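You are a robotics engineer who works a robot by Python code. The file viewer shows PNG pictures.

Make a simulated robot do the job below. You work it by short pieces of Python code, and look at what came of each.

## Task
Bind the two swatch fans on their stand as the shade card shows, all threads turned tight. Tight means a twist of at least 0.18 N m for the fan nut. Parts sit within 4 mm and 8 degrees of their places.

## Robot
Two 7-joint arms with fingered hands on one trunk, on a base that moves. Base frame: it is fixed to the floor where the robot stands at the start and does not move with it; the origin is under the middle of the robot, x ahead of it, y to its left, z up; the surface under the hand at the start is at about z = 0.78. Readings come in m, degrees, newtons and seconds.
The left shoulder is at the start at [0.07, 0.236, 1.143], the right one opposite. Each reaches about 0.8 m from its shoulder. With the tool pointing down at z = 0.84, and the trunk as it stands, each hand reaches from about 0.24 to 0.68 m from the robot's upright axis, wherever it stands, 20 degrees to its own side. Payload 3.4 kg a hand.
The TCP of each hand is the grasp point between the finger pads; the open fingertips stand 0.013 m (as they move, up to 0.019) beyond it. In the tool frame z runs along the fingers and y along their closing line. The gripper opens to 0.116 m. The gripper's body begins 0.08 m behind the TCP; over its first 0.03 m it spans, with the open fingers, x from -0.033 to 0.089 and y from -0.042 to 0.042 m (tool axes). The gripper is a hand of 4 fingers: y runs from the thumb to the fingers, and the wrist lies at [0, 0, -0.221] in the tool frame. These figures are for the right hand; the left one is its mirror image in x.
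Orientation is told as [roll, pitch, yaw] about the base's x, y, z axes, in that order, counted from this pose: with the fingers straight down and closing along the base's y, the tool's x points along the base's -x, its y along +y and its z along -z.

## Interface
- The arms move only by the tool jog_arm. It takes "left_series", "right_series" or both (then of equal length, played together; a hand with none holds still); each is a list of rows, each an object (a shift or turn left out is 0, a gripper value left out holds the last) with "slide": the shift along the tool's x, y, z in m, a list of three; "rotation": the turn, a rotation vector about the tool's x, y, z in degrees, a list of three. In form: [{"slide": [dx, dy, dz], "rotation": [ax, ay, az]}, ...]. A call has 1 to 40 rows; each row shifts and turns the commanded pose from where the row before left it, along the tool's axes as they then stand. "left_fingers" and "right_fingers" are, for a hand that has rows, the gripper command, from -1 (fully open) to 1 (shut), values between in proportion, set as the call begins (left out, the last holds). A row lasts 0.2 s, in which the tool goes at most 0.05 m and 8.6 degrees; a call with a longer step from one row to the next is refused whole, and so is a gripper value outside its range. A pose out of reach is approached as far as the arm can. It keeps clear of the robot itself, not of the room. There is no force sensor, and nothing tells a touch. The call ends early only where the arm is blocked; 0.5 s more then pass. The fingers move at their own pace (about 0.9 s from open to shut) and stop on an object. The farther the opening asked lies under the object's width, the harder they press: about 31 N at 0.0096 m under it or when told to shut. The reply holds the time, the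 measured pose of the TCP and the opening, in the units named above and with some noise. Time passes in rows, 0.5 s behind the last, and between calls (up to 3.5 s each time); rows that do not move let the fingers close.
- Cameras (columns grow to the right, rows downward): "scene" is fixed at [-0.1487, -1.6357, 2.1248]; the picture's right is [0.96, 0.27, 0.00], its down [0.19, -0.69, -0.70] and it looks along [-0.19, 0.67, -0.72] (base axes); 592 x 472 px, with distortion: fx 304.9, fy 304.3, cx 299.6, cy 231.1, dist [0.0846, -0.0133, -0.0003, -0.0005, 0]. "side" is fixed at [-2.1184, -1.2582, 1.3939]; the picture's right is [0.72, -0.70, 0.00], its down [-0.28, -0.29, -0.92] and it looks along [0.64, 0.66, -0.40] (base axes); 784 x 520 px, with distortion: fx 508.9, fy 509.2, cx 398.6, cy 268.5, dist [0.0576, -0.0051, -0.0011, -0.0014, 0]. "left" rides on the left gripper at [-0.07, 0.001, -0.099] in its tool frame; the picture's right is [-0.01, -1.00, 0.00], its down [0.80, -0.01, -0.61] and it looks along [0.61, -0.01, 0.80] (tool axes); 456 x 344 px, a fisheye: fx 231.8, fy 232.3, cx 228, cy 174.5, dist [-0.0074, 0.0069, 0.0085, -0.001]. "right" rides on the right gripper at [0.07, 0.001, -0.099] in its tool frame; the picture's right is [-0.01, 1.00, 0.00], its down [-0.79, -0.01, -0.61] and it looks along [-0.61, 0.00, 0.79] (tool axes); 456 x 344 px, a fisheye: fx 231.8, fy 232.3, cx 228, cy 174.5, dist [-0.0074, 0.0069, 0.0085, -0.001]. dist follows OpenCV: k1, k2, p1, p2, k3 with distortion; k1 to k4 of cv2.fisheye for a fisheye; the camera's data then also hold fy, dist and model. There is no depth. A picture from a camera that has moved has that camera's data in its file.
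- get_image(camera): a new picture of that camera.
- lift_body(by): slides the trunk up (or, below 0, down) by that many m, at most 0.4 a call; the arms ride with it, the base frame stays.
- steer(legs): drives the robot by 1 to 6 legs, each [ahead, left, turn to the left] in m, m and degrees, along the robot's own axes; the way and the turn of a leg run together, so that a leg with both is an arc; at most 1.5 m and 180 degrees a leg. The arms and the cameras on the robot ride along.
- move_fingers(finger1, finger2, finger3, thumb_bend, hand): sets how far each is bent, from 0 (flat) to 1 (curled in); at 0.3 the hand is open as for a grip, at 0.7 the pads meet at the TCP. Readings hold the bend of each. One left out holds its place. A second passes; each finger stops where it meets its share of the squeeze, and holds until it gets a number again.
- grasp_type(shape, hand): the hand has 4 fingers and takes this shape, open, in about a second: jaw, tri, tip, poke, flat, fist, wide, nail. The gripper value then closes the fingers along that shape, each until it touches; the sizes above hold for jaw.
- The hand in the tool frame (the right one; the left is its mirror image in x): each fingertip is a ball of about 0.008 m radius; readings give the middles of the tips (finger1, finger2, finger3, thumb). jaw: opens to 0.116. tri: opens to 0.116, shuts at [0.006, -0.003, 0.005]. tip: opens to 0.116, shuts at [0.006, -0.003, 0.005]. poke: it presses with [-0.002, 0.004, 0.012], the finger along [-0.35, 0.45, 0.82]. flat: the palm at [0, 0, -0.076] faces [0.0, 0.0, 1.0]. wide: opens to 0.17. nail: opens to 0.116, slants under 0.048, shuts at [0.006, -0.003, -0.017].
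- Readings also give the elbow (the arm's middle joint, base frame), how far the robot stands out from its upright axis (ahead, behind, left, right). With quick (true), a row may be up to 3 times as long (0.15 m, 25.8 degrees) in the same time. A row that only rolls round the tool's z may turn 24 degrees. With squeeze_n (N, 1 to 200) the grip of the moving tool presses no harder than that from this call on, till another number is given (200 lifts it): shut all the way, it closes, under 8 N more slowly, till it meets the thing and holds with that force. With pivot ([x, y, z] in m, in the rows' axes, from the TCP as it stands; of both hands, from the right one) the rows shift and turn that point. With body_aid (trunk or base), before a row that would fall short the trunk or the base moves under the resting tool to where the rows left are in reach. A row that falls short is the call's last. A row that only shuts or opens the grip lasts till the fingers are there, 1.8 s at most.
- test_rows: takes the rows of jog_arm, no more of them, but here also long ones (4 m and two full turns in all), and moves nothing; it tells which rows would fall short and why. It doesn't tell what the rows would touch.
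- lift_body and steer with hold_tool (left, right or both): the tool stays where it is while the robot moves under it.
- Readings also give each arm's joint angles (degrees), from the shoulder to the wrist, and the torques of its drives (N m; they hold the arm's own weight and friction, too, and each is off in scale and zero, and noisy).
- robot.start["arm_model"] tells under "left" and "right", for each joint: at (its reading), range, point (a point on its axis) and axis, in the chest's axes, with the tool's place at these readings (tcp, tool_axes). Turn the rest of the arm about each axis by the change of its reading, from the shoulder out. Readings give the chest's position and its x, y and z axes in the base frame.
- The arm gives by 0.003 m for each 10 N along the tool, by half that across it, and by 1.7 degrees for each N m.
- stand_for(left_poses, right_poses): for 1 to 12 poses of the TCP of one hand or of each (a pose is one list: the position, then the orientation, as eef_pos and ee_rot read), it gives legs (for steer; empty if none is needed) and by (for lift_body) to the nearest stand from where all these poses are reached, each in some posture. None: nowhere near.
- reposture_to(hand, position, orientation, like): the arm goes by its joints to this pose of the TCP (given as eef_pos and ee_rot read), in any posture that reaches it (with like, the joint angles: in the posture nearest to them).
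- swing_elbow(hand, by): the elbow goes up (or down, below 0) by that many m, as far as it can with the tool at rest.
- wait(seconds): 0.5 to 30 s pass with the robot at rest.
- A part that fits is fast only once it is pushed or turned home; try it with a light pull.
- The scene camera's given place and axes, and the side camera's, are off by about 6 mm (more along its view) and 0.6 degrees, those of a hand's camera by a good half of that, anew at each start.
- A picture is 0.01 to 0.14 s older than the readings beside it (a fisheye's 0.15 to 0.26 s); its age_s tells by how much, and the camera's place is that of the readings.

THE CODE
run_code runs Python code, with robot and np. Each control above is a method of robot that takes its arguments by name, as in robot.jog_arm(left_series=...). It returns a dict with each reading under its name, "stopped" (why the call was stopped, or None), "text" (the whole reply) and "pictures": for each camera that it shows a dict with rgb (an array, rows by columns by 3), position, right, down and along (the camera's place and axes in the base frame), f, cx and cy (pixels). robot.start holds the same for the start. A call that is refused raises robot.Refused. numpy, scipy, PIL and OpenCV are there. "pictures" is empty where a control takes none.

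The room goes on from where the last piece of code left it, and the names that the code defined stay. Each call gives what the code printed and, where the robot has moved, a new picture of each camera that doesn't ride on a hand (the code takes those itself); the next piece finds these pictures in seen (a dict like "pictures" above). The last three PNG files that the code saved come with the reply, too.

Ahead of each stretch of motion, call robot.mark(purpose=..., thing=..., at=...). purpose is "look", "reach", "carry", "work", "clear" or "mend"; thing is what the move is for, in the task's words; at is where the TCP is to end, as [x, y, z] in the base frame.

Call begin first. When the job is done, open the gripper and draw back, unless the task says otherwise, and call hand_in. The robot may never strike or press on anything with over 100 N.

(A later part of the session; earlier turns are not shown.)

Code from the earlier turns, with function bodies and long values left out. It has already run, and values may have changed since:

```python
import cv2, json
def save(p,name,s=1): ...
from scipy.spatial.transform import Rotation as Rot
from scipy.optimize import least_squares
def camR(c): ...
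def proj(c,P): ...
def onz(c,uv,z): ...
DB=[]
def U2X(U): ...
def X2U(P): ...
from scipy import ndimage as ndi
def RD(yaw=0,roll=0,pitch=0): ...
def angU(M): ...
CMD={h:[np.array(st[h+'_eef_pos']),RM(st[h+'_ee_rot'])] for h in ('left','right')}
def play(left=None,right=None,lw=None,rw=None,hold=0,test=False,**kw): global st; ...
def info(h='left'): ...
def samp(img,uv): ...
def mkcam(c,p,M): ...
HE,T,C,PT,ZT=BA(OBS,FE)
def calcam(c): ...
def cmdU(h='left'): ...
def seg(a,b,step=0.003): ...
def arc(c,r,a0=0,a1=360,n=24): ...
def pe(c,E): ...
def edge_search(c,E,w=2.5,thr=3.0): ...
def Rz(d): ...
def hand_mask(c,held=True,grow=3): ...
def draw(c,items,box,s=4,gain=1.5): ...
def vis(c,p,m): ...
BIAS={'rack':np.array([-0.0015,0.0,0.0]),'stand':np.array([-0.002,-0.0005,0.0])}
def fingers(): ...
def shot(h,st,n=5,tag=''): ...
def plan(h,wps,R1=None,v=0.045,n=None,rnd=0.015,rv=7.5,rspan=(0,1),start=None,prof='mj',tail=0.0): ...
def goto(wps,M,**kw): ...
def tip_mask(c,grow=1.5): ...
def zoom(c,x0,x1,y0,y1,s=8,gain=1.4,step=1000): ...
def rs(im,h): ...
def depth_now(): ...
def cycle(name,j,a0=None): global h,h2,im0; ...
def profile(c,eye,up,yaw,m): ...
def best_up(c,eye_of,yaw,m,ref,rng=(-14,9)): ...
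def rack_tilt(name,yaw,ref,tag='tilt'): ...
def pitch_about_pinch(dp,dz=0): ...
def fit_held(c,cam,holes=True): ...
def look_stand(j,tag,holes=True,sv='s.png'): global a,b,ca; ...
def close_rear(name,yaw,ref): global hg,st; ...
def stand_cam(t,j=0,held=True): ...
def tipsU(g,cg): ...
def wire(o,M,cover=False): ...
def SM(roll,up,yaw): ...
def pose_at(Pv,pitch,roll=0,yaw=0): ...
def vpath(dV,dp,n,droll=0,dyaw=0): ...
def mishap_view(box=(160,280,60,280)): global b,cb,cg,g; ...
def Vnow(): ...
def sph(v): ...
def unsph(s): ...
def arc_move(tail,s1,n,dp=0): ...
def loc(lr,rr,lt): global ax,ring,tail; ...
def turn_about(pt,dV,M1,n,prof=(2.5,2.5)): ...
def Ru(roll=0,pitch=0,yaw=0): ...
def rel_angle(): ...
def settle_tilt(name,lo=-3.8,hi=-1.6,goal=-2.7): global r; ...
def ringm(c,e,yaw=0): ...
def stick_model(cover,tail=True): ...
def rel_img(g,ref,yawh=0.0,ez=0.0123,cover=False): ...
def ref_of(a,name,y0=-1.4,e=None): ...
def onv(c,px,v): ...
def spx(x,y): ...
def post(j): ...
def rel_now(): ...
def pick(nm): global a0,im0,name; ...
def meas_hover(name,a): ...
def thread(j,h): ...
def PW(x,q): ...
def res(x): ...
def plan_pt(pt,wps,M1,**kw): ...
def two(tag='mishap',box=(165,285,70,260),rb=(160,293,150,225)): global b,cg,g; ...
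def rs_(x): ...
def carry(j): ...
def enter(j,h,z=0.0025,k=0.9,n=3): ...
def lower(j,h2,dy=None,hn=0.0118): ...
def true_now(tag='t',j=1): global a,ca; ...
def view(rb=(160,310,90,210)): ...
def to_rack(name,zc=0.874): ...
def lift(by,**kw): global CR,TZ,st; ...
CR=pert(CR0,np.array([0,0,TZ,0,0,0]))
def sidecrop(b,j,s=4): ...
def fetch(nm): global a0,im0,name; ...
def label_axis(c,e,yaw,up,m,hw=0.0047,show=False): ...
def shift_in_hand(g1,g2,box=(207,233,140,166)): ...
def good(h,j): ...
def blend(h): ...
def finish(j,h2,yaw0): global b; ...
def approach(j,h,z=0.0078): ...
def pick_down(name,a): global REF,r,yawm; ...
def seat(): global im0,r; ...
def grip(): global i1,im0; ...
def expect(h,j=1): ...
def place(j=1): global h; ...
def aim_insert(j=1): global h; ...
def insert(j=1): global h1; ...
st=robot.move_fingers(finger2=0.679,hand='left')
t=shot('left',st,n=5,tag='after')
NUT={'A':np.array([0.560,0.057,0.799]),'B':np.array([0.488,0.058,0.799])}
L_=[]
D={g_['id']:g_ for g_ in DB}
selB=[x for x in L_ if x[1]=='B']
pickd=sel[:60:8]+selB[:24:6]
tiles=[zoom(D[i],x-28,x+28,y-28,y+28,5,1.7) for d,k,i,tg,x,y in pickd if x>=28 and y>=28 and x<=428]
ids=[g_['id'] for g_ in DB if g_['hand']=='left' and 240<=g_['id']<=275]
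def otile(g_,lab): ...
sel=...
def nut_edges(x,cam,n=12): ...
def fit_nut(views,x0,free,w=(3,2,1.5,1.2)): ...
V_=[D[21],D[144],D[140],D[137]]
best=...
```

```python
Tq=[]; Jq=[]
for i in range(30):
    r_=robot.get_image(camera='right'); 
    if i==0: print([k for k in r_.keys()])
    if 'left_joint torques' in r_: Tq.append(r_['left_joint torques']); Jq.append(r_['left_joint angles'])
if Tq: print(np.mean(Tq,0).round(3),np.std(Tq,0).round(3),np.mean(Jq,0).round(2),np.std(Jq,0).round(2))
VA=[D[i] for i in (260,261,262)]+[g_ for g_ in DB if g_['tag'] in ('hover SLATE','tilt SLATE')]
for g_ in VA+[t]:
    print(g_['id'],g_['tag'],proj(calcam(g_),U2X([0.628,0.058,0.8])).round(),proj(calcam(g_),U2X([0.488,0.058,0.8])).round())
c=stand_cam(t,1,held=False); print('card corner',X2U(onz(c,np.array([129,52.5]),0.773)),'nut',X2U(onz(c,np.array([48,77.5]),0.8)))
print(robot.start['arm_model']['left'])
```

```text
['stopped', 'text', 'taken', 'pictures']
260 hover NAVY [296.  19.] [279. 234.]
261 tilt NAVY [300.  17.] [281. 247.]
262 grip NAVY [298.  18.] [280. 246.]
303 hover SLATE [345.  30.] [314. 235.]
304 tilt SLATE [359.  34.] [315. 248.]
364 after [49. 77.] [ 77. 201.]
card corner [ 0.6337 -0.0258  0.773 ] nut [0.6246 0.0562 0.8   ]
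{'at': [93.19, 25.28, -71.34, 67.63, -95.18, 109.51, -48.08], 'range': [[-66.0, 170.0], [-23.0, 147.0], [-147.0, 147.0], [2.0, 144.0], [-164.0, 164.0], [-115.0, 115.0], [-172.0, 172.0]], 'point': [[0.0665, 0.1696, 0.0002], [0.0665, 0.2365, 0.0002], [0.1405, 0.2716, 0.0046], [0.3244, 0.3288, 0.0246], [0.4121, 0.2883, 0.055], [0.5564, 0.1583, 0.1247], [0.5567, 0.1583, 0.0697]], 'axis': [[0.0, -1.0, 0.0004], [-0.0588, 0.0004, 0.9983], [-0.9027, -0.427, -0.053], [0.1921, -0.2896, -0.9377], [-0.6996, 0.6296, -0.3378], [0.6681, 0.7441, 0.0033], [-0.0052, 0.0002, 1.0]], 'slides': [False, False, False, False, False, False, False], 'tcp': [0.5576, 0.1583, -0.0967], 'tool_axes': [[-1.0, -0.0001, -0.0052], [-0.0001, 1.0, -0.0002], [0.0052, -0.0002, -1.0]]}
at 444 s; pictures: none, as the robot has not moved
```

```python
xA=max((fit_nut([D[303],D[304],t],[0.626,0.0565,0.800,0.013,ph,0.0031,0.0091],[0,1,4],w=(6,4,2,1.5)) for ph in (0,10,20)),key=lambda r:r[2])
xB=max((fit_nut([D[257],D[273],D[25]],[0.489,0.058,0.800,0.013,ph,0.0031,0.0091],[0,1,4],w=(6,4,2,1.5)) for ph in (0,10,20)),key=lambda r:r[2])
for x in (xA,xB): print(x[0].round(4),x[1:3],(x[3]*1e3).round(1))
save(np.vstack([np.hstack(xA[4]),np.hstack(xB[4])]),'s.png'); print(st['text'][:700])
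```

```text
[0.6277 0.0574 0.8    0.013  3.0334 0.0031 0.0091] (np.float64(0.14139967305953932), np.float64(201.33006276509423)) [-0.2 -1.3 -0.1 -0.   0.3  1.7]
[ 0.4919  0.0602  0.8     0.013  24.1478  0.0031  0.0091] (np.float64(0.21521457147690493), np.float64(109.3182900517503)) [-0.3  1.1  1.3  0.1 -0.6 -2. ]
t: 444.4
left_eef_pos: [0.4921, -0.2927, 0.8803]
left_ee_rot: [0.3, -12.7, -21.1]
left_gripper_width: 0.0181
left_shape: tip
left_bend: [0.64, 0.64, 0.64, 0.64]
left_fingertips: [[-0.0193, 0.0163, 0.0052], [0.019, 0.018, 0.0037], [0.0189, -0.0174, 0.004], [-0.0187, -0.0179, 0.0052]]
left_joint angles: [89.1, 4.9, -109.7, 92.6, -105.5, 70.3, 1.4]
left_joint torques: [8.81, -0.8, 7.48, -0.7, -0.14, -0.07, 0.05]
left_elbow: [0.5029, 0.0082, 1.2005]
right_eef_pos: [0.4313, -0.4035, 0.9245]
right_ee_rot: [0.0, -29.7, 70.2]
right_gripper_width: 0.1157
right_shape: jaw
right_bend: [0.3, 0.3, 0.3, 0.3]
right_fingertips: [[0.0192, 0.0656, 0.0048], [-0.0193, 0.0664, 0.005], [-0.0186, -0.066, 0.0052],
at 444 s; pictures: s.png
```

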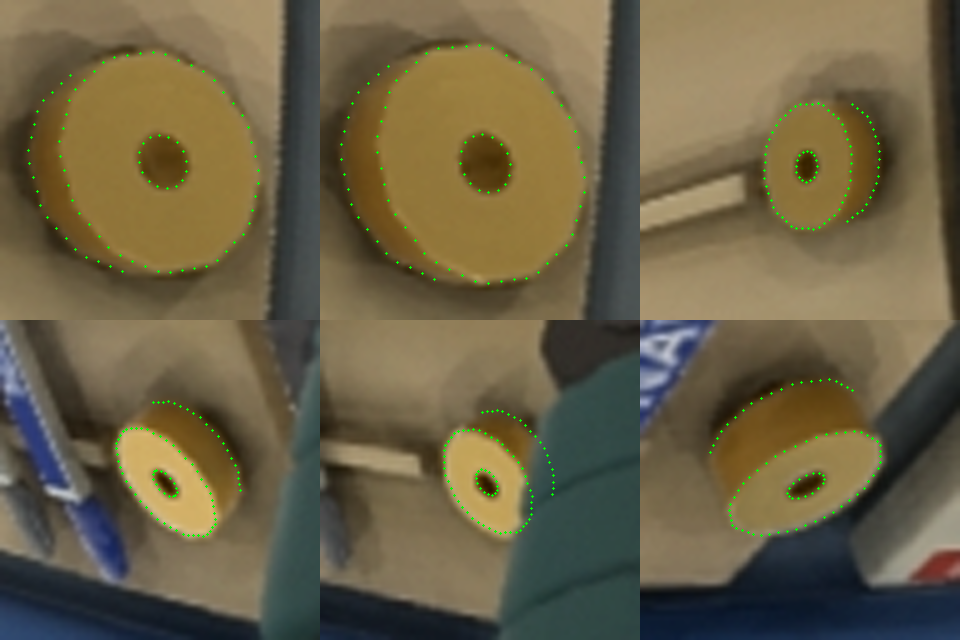

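```python
NUT={'A':xA[0].copy(),'B':xB[0].copy()}
psi=78.0; M=RD(psi,0,0); NT=np.array([-0.003,0,0.0035])     # where the nut's top centre is to be in the tool frame before closing
pg=NUT['A'][:3]-X2U(M@NT)-BIAS['rack']; c0=cmdU()
robot.mark(purpose='reach',thing='fan nut',at=list(map(float,U2X(pg))))
pl=plan('left',[np.r_[pg[:2],pg[2]+0.0175+0.058]],M,rv=8.2,prof='ss'); print(len(pl),play(pl,test=True)['text'][:60])
play(pl,lw=0.026); lift(-0.058)
st=robot.move_fingers(finger2=0.755,hand='left'); print(st['left_fingertips'],st['left_bend'],st['left_joint angles']); info()
g=shot('left',st,tag='hover nut'); save(zoom(g,130,310,70,250,3,1.5),'s.png')
```

```text
15 every row is in reach
left fingertips at the last pose, as n
[[-0.0202, 0.0211, 0.0047], [0.0185, 0.0003, -0.0009], [0.0189, -0.0215, 0.005], [-0.019, -0.0204, 0.0044]] [0.61, 0.75, 0.61, 0.61] [85.5, 28.7, -104.5, 86.0, -92.9, 73.3, 46.3]
t 450.5 left U [0.63   0.0536 0.8215] ang [ 0.2 -0.1 78. ] err mm [ 0.9 -0.4  0.5] w 0.0266 bend [0.61, 0.75, 0.61, 0.61]
at 450 s; pictures: scene, side, s.png
```

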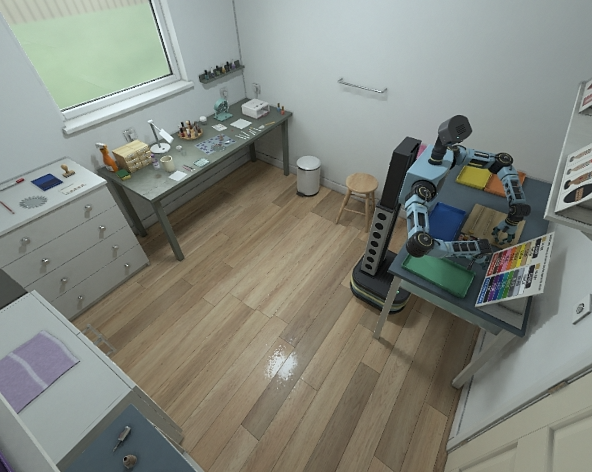

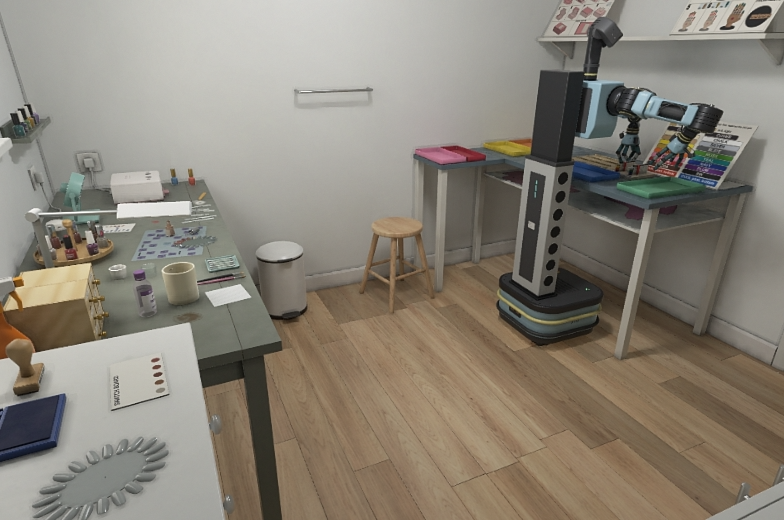

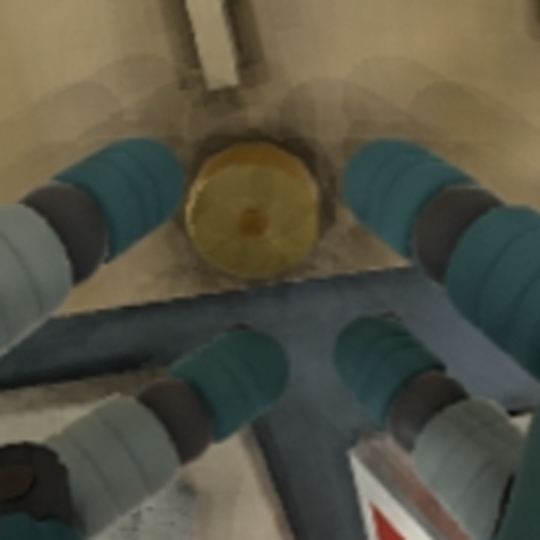

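```python
st=robot.move_fingers(finger2=0.722,hand='left'); print(st['left_fingertips'],st['left_bend'])
def tool_of(g,c=None):
    c=calcam(g) if c is None else c; Mt=camR(c)@HE['left'][1].T; return c['position']-Mt@HE['left'][0],Mt
def nut_on_board(g,k,zfree=False):
    x0=NUT[k].copy(); x,med,sc,sh,ims=max((fit_nut([g],x0+[du,dv,0,0,0,0,0],[0,1,4]+([2] if zfree else []),w=(4,3,2,1.5)) for du in (-0.002,0,0.002) for dv in (-0.002,0,0.002)),key=lambda r:r[2]); x[:2]+=sh
    pt,Mt=tool_of(g); Nt=Mt.T@(U2X(x[:3])-pt); print('nut',x[:3].round(4),'phase %.1f fit %.2f sc %.0f'%(x[4]%30,med,sc),'in tool',(Nt*1e3).round(1),'tcp-cmd',((X2U(pt)-cmdU())*1e3).round(1))
    return x,Nt,ims[0],X2U(pt),Mt
g=shot('left',st,tag='hover nut'); x,Nt,im,tp,Mt=nut_on_board(g,'A'); nut_on_board(g,'A',True)
k=mkcam(g,HE['left'][0],HE['left'][1])
save(np.hstack([rs(im,450),draw(g,[(proj(k,g['tips']),(255,0,0))],(130,310,70,250),2.5,1.5)]),'s.png')
```

```text
[[-0.0202, 0.0211, 0.0047], [0.0192, 0.0056, 0.0033], [0.0189, -0.0215, 0.005], [-0.019, -0.0204, 0.0044]] [0.61, 0.72, 0.61, 0.61]
nut [0.6279 0.0558 0.8   ] phase 2.8 fit 0.26 sc 47 in tool [-1.7  2.5 21. ] tcp-cmd [ 1.  -0.3  0. ]
nut [0.6282 0.057  0.8023] phase 3.1 fit 0.21 sc 57 in tool [-2.9  2.5 18.7] tcp-cmd [ 1.  -0.3  0. ]
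at 451 s; pictures: scene, side, s.png
```

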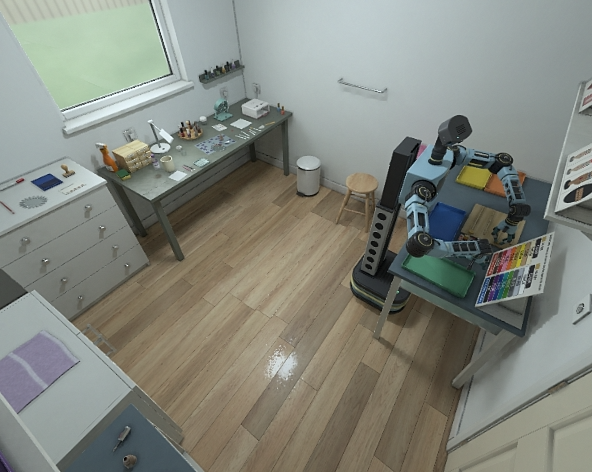

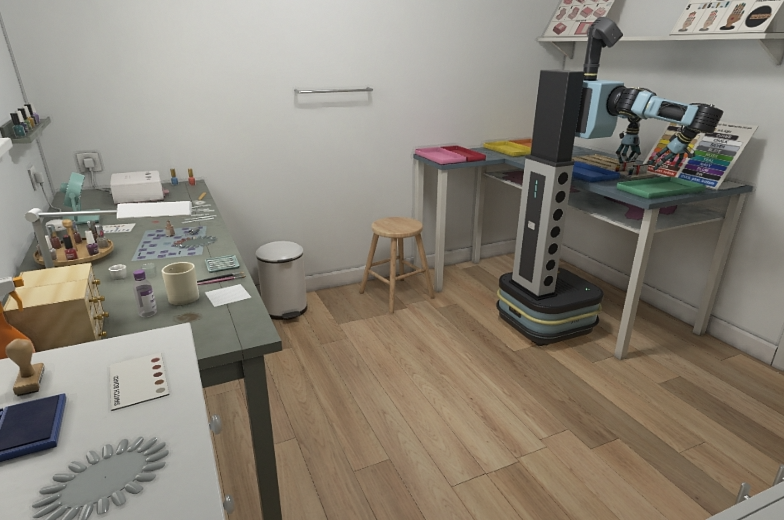

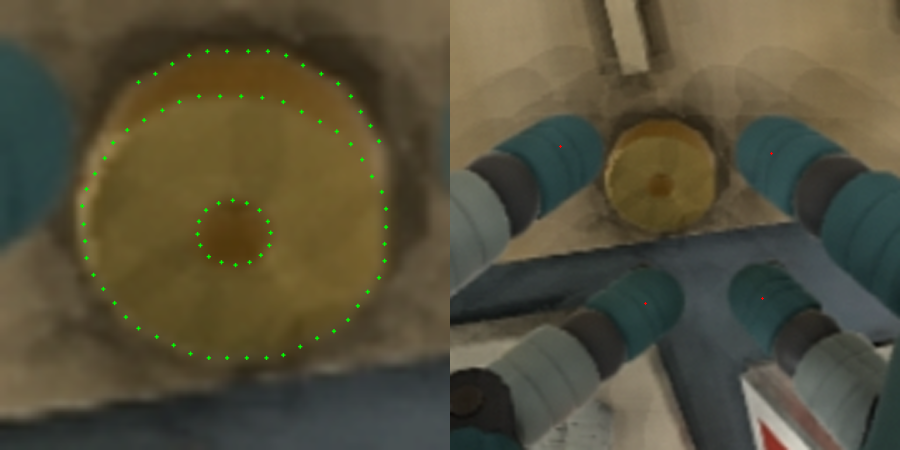

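```python
Nw=tp+X2U(Mt@np.array([-0.0025,0.0025,0.0196])); M=RD(78,0,-1.8); NT=np.array([-0.0038,0.0,0.0027])
pc=cmdU()+(Nw-X2U(M@NT)-tp); print(((pc-cmdU())*1e3).round(1))
goto([pc+[0,0,0.014],pc],M,n=6,rspan=(0,0.4),rnd=0.003,prof='tail',hold=1)
def nut_in_hand(g,Nt0,ph0,tilt=False,show=True):
    "fit of the nut in the tool frame: top centre, phase, and tilt if asked"
    k=mkcam(g,HE['left'][0],HE['left'][1]); m=tip_mask(g,0.8); Rl=np.diag([-1,1,-1.0])
    def mod(x,E):
        Rm=Rot.from_euler('xy',x[4:6],degrees=True).as_matrix()@Rl@Rz(x[3]); return np.c_[E[:,:3]@Rm.T+x[:3],E[:,3:]@Rm.T]
    an=np.radians(30*np.arange(13)); V=np.c_[0.013*np.cos(an),0.013*np.sin(an),np.zeros(13)]
    x=np.r_[Nt0,ph0,0,0]; free=[0,1,2,3]+([4,5] if tilt else [])
    E0=[arc([0,0,0],0.0031,n=16)]+[seg(V[i],V[i+1],0.0013) for i in range(12)]
    E0+=[seg(V[i]-[0,0,0.0091],V[i+1]-[0,0,0.0091],0.0013) for i in range(12) if np.cos(np.radians(30*i+15+ph0))>0.6]; E0=np.vstack(E0)
    def pe_(E):
        p=proj(k,E[:,:3]); t_=proj(k,E[:,:3]+1e-4*E[:,3:])-p; t_/=np.linalg.norm(t_,axis=1)[:,None]; return p,np.c_[-t_[:,1],t_[:,0]],t_
    for wi in (4,3,2,1.5,1.2):
        p,n_,t_=pe_(mod(x,E0)); s=np.arange(-wi-1,wi+1.01,0.2); Q=p[:,None]+s[None,:,None]*n_[:,None]
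        col=sum(samp(g['rgb'],Q+o*t_[:,None]) for o in (-0.8,0,0.8))/3; G=np.linalg.norm(ndi.gaussian_filter1d(col,2.5,axis=1,order=1,mode='nearest'),axis=-1)/0.2
        Gi=np.where((abs(s)<=wi)[None],G*(1-0.3*(s/wi)**2)[None],0); i=np.clip(Gi.argmax(1),1,len(s)-2); r_=np.arange(len(p)); a_,b_,c_=G[r_,i-1],G[r_,i],G[r_,i+1]
        q=p+(s[i]+0.2*np.clip(0.5*(a_-c_)/np.minimum(a_-2*b_+c_,-1e-9),-1,1))[:,None]*n_; ok=(b_>1.5)&(b_>=a_*0.98)&(b_>=c_*0.98)&(m[p[:,1].astype(int),p[:,0].astype(int)]==0)
        def res(y): xx=x.copy(); xx[free]=y; return np.r_[(((proj(k,mod(xx,E0)[:,:3])-q)*n_).sum(1)/0.3)[ok],(xx[2]-Nt0[2])/0.002,xx[4:6]/5]
        so=least_squares(res,x[free],loss='cauchy',f_scale=wi,x_scale=np.array([.001,.001,.001,3,3,3])[free]); x[free]=so.x
    rr=so.fun[:-3]*0.3; q0=proj(k,x[:3]).astype(int)
    return x,np.median(abs(rr)),np.exp(-(rr/0.5)**2).sum(),draw(g,[(pe_(mod(x,E0))[0][ok],(0,255,0))],(q0[0]-55,q0[0]+55,q0[1]-45,q0[1]+55),4,1.6)
def nut_hand(g,Nt0,phs=(5,15,25),**kw):
    o=max((nut_in_hand(g,np.array(Nt0)+[dx,dy,0],ph,**kw) for ph in phs for dx in (-0.0015,0,0.0015) for dy in (-0.0015,0,0.0015)),key=lambda r:r[2])
    print('nut in tool',(o[0][:3]*1e3).round(1),'phase %.1f tilt'%(o[0][3]%30),o[0][4:].round(1),'fit %.2f sc %.0f'%o[1:3]); return o[0],o[3]
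g=shot('left',st,tag='at nut'); xn,im=nut_hand(g,NT); info(); print(st['left_fingertips']); save(im,'s.png')
```

```text
[ -2.8  -0.8 -17. ]
nut in tool [-3.6 -0.6  2.3] phase 15.6 tilt [0. 0.] fit 0.18 sc 69
t 452.9 left U [0.6256 0.0533 0.8026] ang [ 0.2 -1.8 77.9] err mm [-0.7  0.1 -1.4] w 0.0266 bend [0.61, 0.72, 0.61, 0.61]
[[-0.0202, 0.0211, 0.0047], [0.0192, 0.0056, 0.0033], [0.0189, -0.0215, 0.005], [-0.019, -0.0204, 0.0044]]
at 453 s; pictures: scene, side, s.png
```

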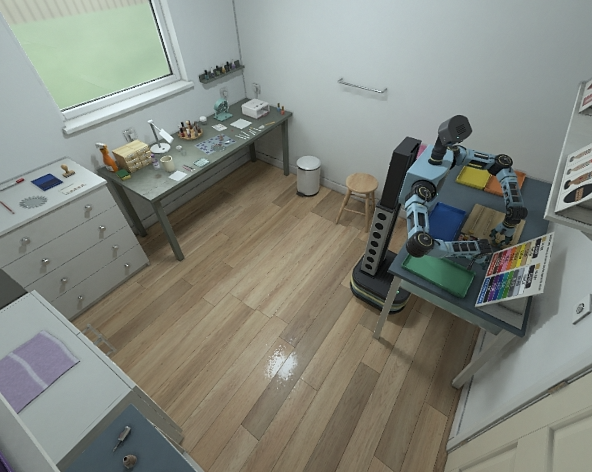

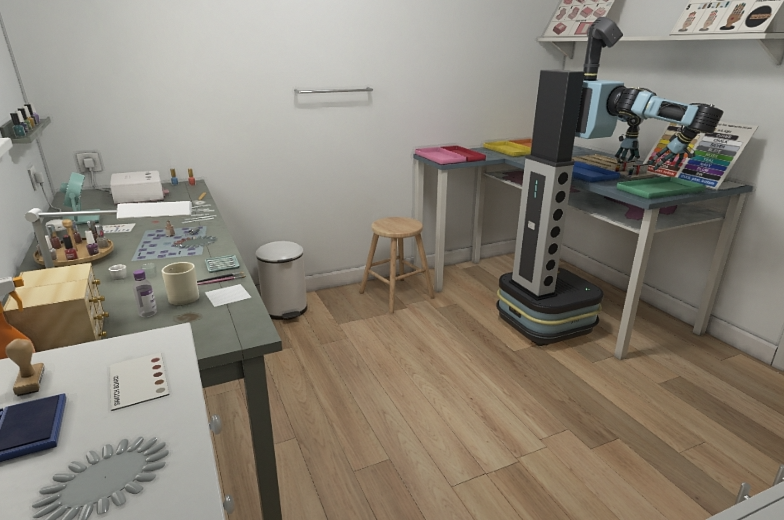

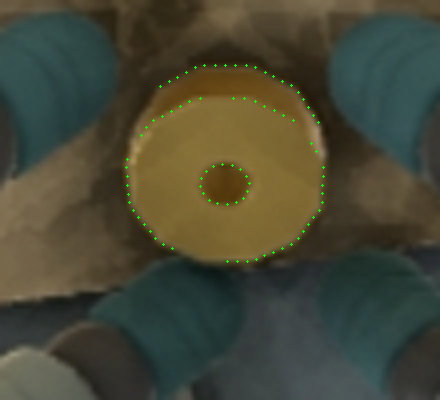

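```python
st=robot.move_fingers(finger1=0.705,thumb_bend=0.705,hand='left'); print(st['left_fingertips'],st['left_bend'])
g=shot('left',st,tag='grip nut'); xn,im=nut_hand(g,[-0.0015,0,0.0025],tilt=True); info(); save(im,'s.png')
```

```text
[[-0.0193, 0.0067, 0.0037], [0.0194, 0.0048, 0.0019], [0.0189, -0.0215, 0.005], [-0.0191, -0.0085, 0.0041]] [0.71, 0.72, 0.61, 0.69]
nut in tool [-0.7 -0.1  1.3] phase 9.8 tilt [-0.1 -0.7] fit 0.12 sc 38
t 454.4 left U [0.6259 0.0536 0.8025] ang [ 0.1 -1.8 77.9] err mm [-0.4  0.5 -1.5] w 0.0 bend [0.71, 0.72, 0.61, 0.69]
at 454 s; pictures: scene, side, s.png
```

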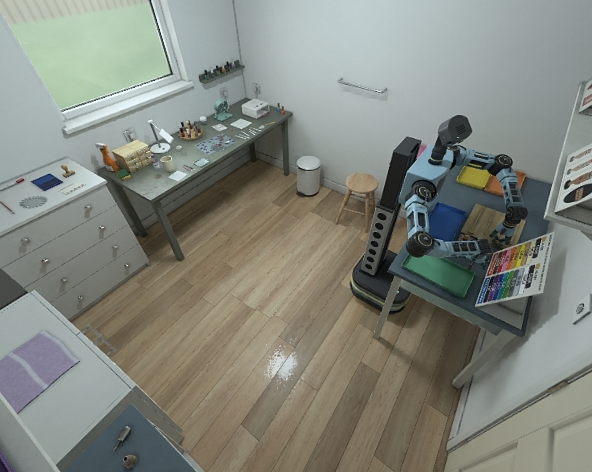

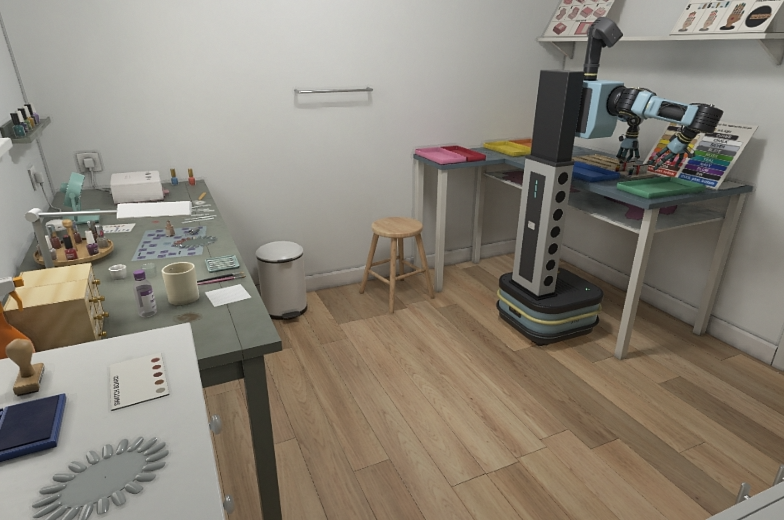

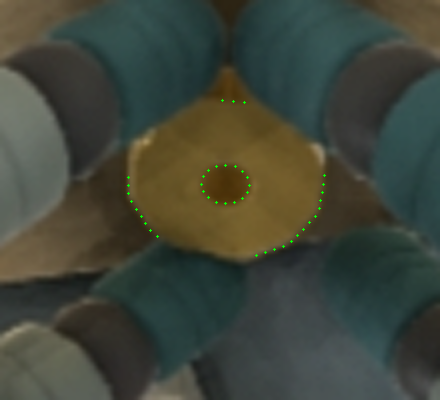

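```python
M1=RD(168,0,-1.8); robot.mark(purpose='carry',thing='fan nut',at=list(map(float,U2X(post(0)+[0,0,0.013]))))
goto([cmdU()+[0,0,0.022]],None,n=4,prof='ss')
g=shot('left',st,tag='lift nut'); xn,im=nut_hand(g,[-0.001,0,0.002],tilt=True); print(st['left_fingertips']); b=shot('right',st,n=3,tag='obs')
q=proj(CR,U2X(cmdU())).astype(int); save(np.hstack([im,rs(np.ascontiguousarray(zoom(b,q[0]-30,q[0]+30,q[1]-25,q[1]+15,10,1.6)[::-1]),400)]),'s.png')
```

```text
nut in tool [-0.1 -0.6  2.5] phase 3.1 tilt [19.8 -5.8] fit 0.11 sc 19
[[-0.0187, 0.0077, 0.0032], [0.0195, 0.0054, 0.0024], [0.0189, -0.0215, 0.005], [-0.0191, -0.0091, 0.0053]]
at 456 s; pictures: scene, side, s.png
```

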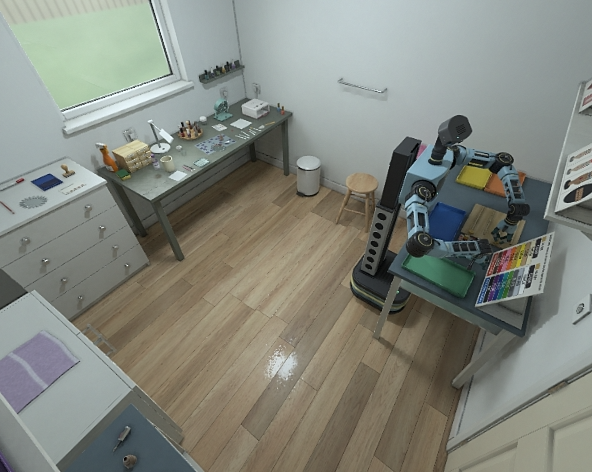

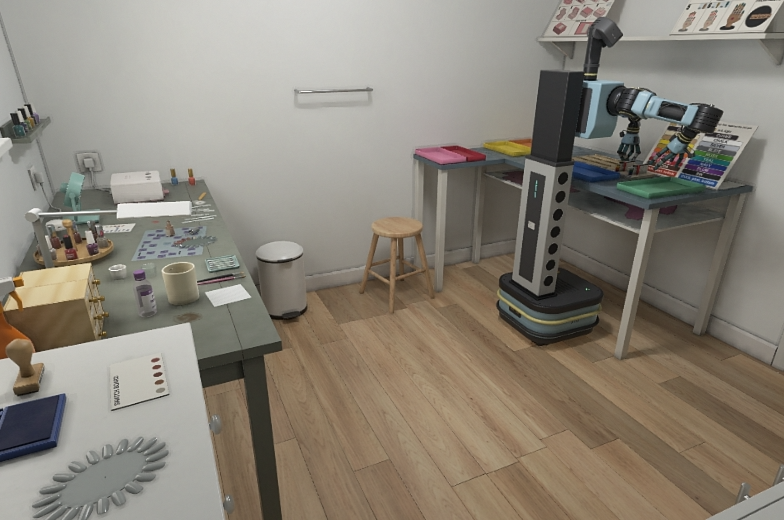

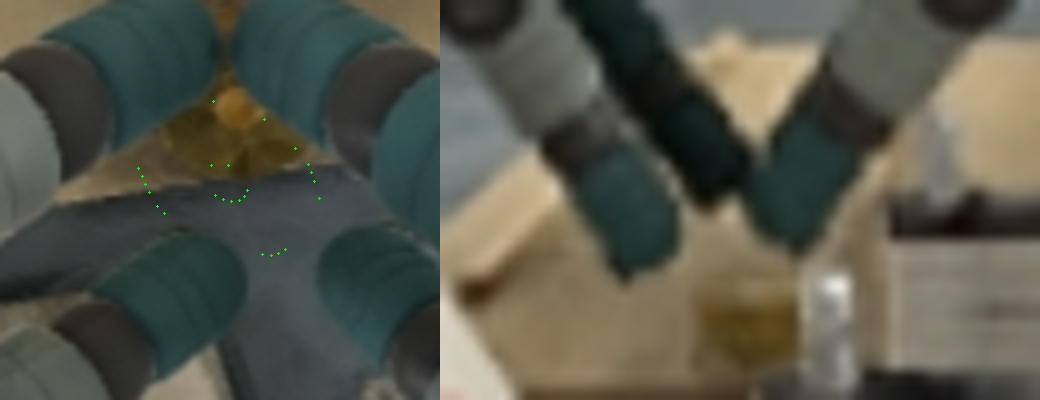

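```python
PB=4.86; PN=np.array([-0.0192,0.0,0.0047])      # forward lean that puts the wrist over the pinch; the pinch point
x=NUT['A'].copy(); x[:2]=[0.6273,0.0545]; NUT['A']=x
psi=73.0; M=RD(psi,0,PB); pg=x[:3]+[0,0,0.0150]-X2U(M@PN)-np.array([0.0,0.0,0])
robot.mark(purpose='mend',thing='fan nut',at=list(map(float,U2X(pg-[0,0,0.017]))))
goto([pg],M,n=5,prof='ss',lw=0.036)
g=shot('left',st,tag='hover nut'); xn,im=nut_hand(g,Mt.T@U2X(x[:3]-cmdU()) if False else tool_of(g)[1].T@(U2X(x[:3])-tool_of(g)[0]),tilt=True); x,Nt,im2,tp,Mt=nut_on_board(g,'A'); nut_on_board(g,'A',True); print(st['left_fingertips'])
save(np.hstack([im,rs(im2,400)]),'s.png')
```

```text
nut in tool [-17.4  -1.1  18.4] phase 11.2 tilt [-0.2 -4. ] fit 0.14 sc 75
nut [0.6277 0.0513 0.8   ] phase 24.9 fit 0.13 sc 65 in tool [-17.5  -1.1  18.3] tcp-cmd [ 0.3 -0.2 -1.7]
nut [0.6277 0.0514 0.8001] phase 24.9 fit 0.14 sc 65 in tool [-17.5  -1.1  18.1] tcp-cmd [ 0.3 -0.2 -1.7]
[[-0.019, 0.0266, 0.004], [0.0189, 0.0257, 0.0046], [0.0192, -0.026, 0.0055], [-0.0197, -0.0259, 0.0045]]
at 457 s; pictures: scene, side, s.png
```

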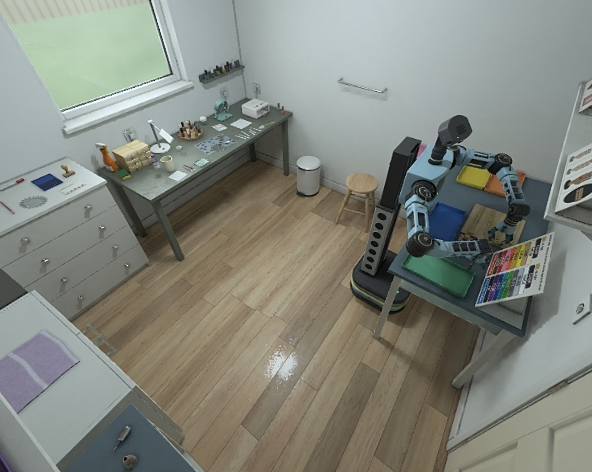

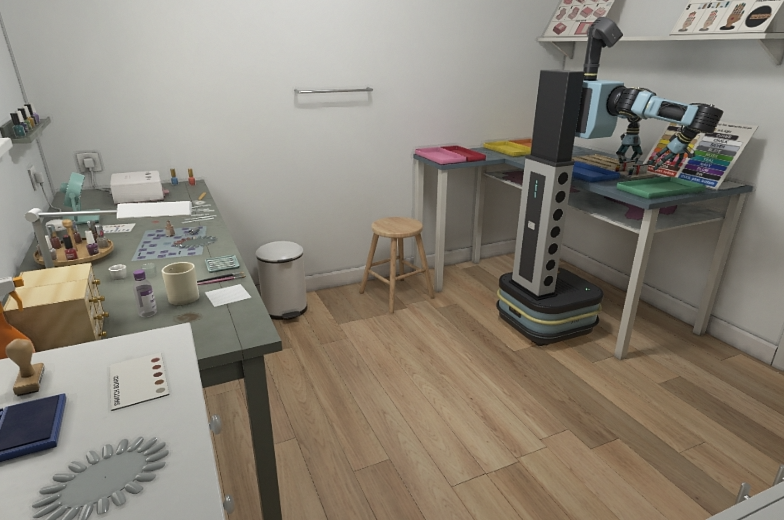

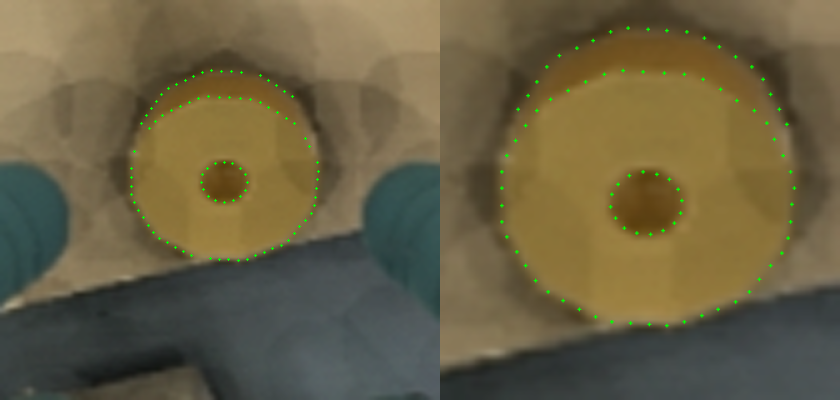

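```python
import inspect
p0,M0=CMD['left']
pin_true=tp+X2U(Mt@PN)
tgt=np.array([x[0],x[1],0.800-0.0018])
print(pin_true,tgt,(tgt-pin_true)*1e3)
M1=RD(69.5,0,PB)
print(angU(M0),angU(M1),angU(Mt))
robot.mark(purpose='reach',thing='fan nut',at=list(map(float,U2X(tgt)-M1@PN)))
play(turn_about(PN,tgt-pin_true,M1,5))
info()
g=shot('left',st,n=4,tag='nutA')
NUT[0]=x.copy() if 0 in NUT else NUT.get(0)
print(NUT)
xn,im=nut_hand(g,PN+[0,0,-0.0018],tilt=False)
save(im,'a.png') if 'save' in globals() else None
```

```text
[0.6275 0.0544 0.8134] [0.6277 0.0513 0.7982] [  0.194   -3.0175 -15.1945]
[-0.    4.86 73.  ] [ 0.    4.86 69.5 ] [ 0.1842  4.6032 73.2784]
t 458.5 left U [0.6222 0.0323 0.8054] ang [ 0.3  4.8 69.6] err mm [ 1.3 -1.7 -0.7] w 0.035 bend [0.58, 0.58, 0.58, 0.58]
{'A': array([0.6273, 0.0545, 0.8   , 0.013 , 3.0334, 0.0031, 0.0091]), 'B': array([ 0.4919,  0.0602,  0.8   ,  0.013 , 24.1478,  0.0031,  0.0091]), 0: None}
nut in tool [-20.7   0.8   4.6] phase 14.1 tilt [0. 0.] fit 0.18 sc 55
at 459 s; pictures: scene, side, a.png
```

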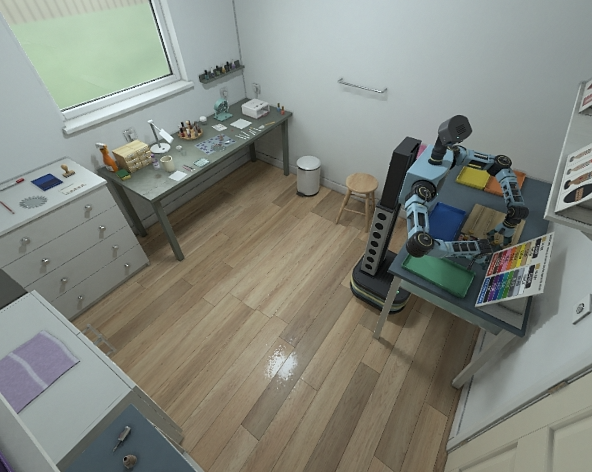

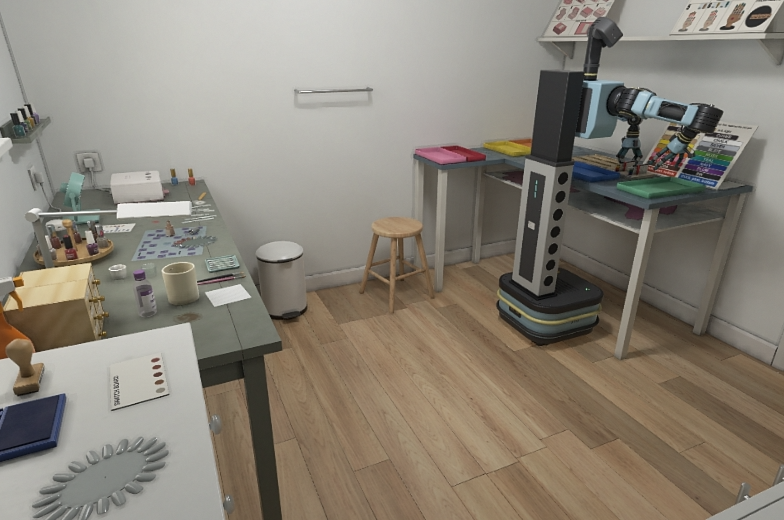

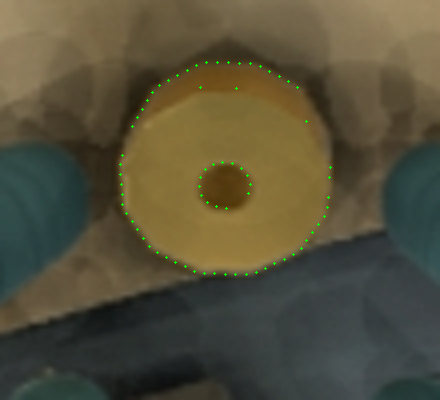

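```python
del NUT[0]; NUT['A']=x.copy()
g=shot('left',st,n=6,tag='nutA')
xn,im=nut_hand(g,PN+[-0.001,0,-0.001],tilt=True)
x,Nt,im2,tp,Mt=nut_on_board(g,'A')
x_,Nt_,im2,tp,Mt=nut_on_board(g,'A',zfree=True)
c=calcam(g)
ft=np.array(st['left_fingertips']); print(ft)
from PIL import Image
Image.fromarray(np.clip(g['rgb'].astype(float)*1.5,0,255).astype(np.uint8)).resize((912,688),Image.BICUBIC).save('a.png')
```

```text
nut in tool [-20.4   0.7   4.3] phase 13.9 tilt [-0. -4.] fit 0.15 sc 78
nut [0.6285 0.0514 0.8   ] phase 24.0 fit 0.15 sc 63 in tool [-20.4   0.7   4.3] tcp-cmd [ 1.2 -1.5 -0.1]
nut [0.6285 0.0515 0.8003] phase 24.2 fit 0.17 sc 63 in tool [-20.6   0.7   4. ] tcp-cmd [ 1.2 -1.5 -0.1]
[[-0.019   0.0266  0.004 ]
 [ 0.0189  0.0257  0.0046]
 [ 0.0192 -0.026   0.0055]
 [-0.0197 -0.0259  0.0045]]
at 459 s; pictures: a.png
```

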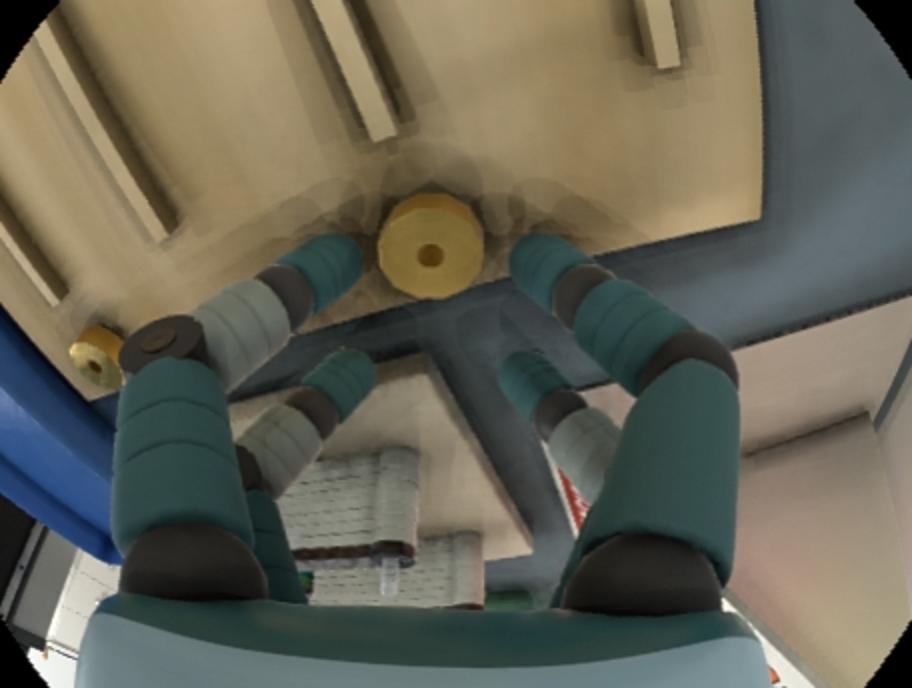

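```python
d=X2U(Mt@np.array([-0.0013,0.0003,0.0017])); print(d*1e3)
goto([cmdU()+d],CMD['left'][1],n=2)
info()
g=shot('left',st,n=6,tag='nutA')
xn,im=nut_hand(g,PN+[0,0,-0.002],tilt=True)
x,Nt,im2,tp,Mt=nut_on_board(g,'A')
print(st['left_joint_torques'] if 'left_joint_torques' in st else [k for k in st.keys()])
```

```text
[ 0.1119  1.1883 -1.8015]
t 459.2 left U [0.6203 0.0347 0.8034] ang [ 0.2  4.8 69.5] err mm [-0.7 -0.5 -0.9] w 0.035 bend [0.58, 0.58, 0.58, 0.58]
nut in tool [-20.3   0.3   2.7] phase 14.3 tilt [ 0.4 -4.5] fit 0.14 sc 80
nut [0.628  0.0534 0.8   ] phase 22.6 fit 0.20 sc 60 in tool [-20.8   0.2   1.6] tcp-cmd [-0.1 -1.1 -0.9]
['stopped', 'text', 't', 'left_eef_pos', 'left_ee_rot', 'left_gripper_width', 'left_shape', 'left_bend', 'left_fingertips', 'left_joint angles', 'left_joint torques', 'left_elbow', 'right_eef_pos', 'right_ee_rot', 'right_gripper_width', 'right_shape', 'right_bend', 'right_fingertips', 'right_joint angles', 'right_joint torques', 'right_elbow', "left joints allow a turn about the tool's z of", 'trunk travel left (down, up)', 'robot x, y, heading', 'stands out', 'chest position', 'chest axes', 'pictures']
at 459 s; pictures: scene, side
```

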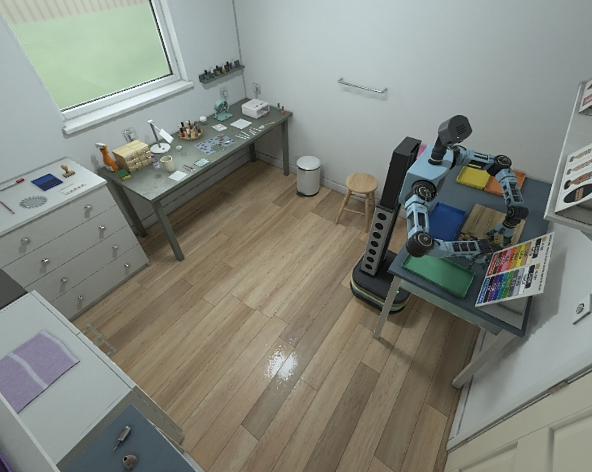

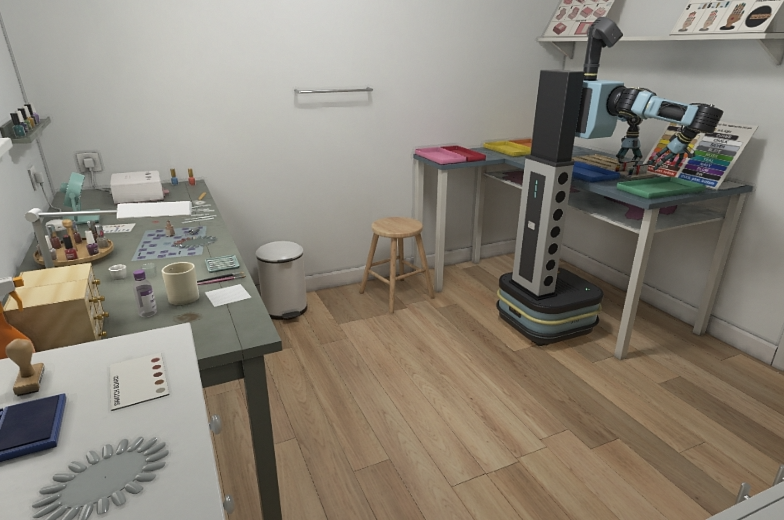

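```python
fw=X2U(Mt@np.array([-1,0,0.])); fw[2]=0; fw/=np.linalg.norm(fw)
goto([cmdU()+fw*0.0013],CMD['left'][1],n=1)
info()
g=shot('left',st,n=6,tag='nutA')
xn,im=nut_hand(g,PN+[0,0,-0.002],tilt=True)
x,Nt,im2,tp,Mt=nut_on_board(g,'A')
print(st['left_joint torques'],st['left_joint angles'],st["left joints allow a turn about the tool's z of"])
```

```text
t 459.6 left U [0.6218 0.035  0.804 ] ang [ 0.2  4.8 69.5] err mm [ 0.3 -1.4 -0.3] w 0.035 bend [0.58, 0.58, 0.58, 0.58]
nut in tool [-19.8   0.    1.8] phase 15.6 tilt [-0.2 -4.7] fit 0.12 sc 83
nut [0.6287 0.0533 0.8   ] phase 24.9 fit 0.15 sc 67 in tool [-19.6   0.1   2.1] tcp-cmd [ 0.5 -1.3 -0.6]
[8.87, -0.09, 6.83, -0.78, -0.02, -0.12, 0.0] [82.2, 28.5, -103.0, 85.0, -91.5, 70.0, 36.4] [200.0, -130.0]
at 460 s; pictures: scene, side
```

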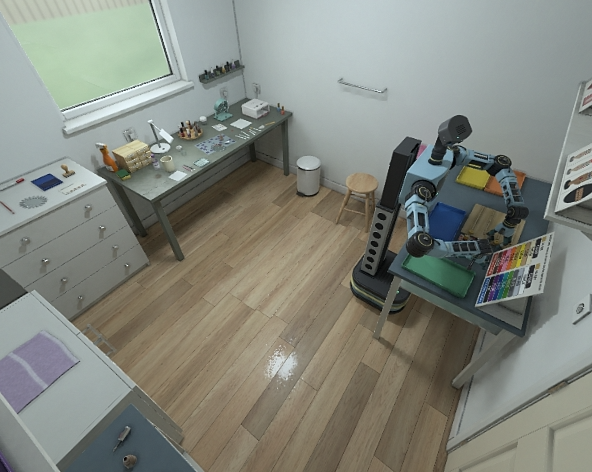

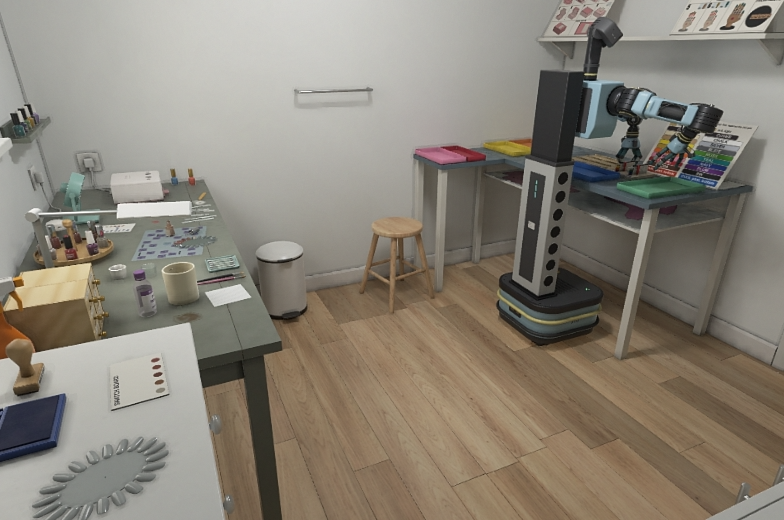

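```python
st=robot.move_fingers(finger1=0.68,thumb_bend=0.68,hand='left')
info(); print(fingers())
g=shot('left',st,n=6,tag='nutA')
xn,im=nut_hand(g,np.array([-0.0197,0,0.002]),tilt=True)
im.save('a.png') if hasattr(im,'save') else save(im,'a.png')
print(st['left_joint torques'])
```

```text
t 461.0 left U [0.6223 0.0362 0.8054] ang [-0.   4.7 69.6] err mm [ 0.8 -0.1  1.1] w 0.022 bend [0.64, 0.58, 0.58, 0.63]
[[15.8, 5.9], [25.7, 4.6], [-26.0, 5.5], [-21.3, 6.6]]
nut in tool [-18.4  -2.4   2.8] phase 16.2 tilt [-0.9 -4.8] fit 0.09 sc 71
[8.24, -0.91, 5.77, -0.9, 0.11, -0.13, 0.03]
at 461 s; pictures: scene, side, a.png
```

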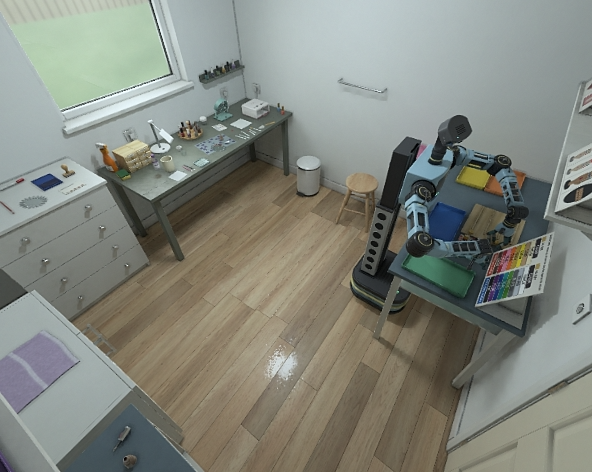

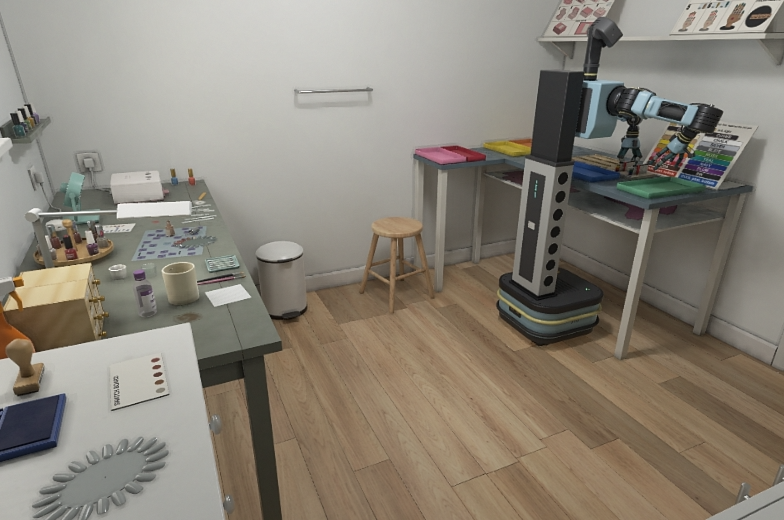

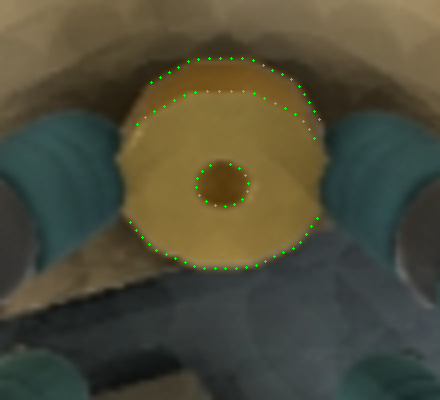

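```python
robot.mark(purpose='carry',thing='fan nut',at=list(map(float,U2X(np.r_[post(0)[:2],0.87]))))
goto([cmdU()+[0,0,0.022]],CMD['left'][1],n=4)
info(); print(fingers())
g=shot('left',st,n=6,tag='nutA')
xn,im=nut_hand(g,np.array([-0.0187,-0.0024,0.0028]),tilt=True)
im.save('a.png') if hasattr(im,'save') else save(im,'a.png')
print(st['left_joint torques'])
```

```text
t 462.3 left U [0.6216 0.0359 0.8261] ang [ 0.3  4.7 69.6] err mm [ 0.1 -0.4 -0.2] w 0.0223 bend [0.64, 0.58, 0.58, 0.63]
[[15.8, 5.9], [25.7, 4.6], [-26.0, 5.5], [-21.0, 7.9]]
nut in tool [-18.4  -3.2   3.3] phase 15.6 tilt [-1.6 -4.2] fit 0.12 sc 65
[10.25, -0.61, 6.9, -0.23, 0.03, -0.16, 0.02]
at 462 s; pictures: scene, side, a.png
```

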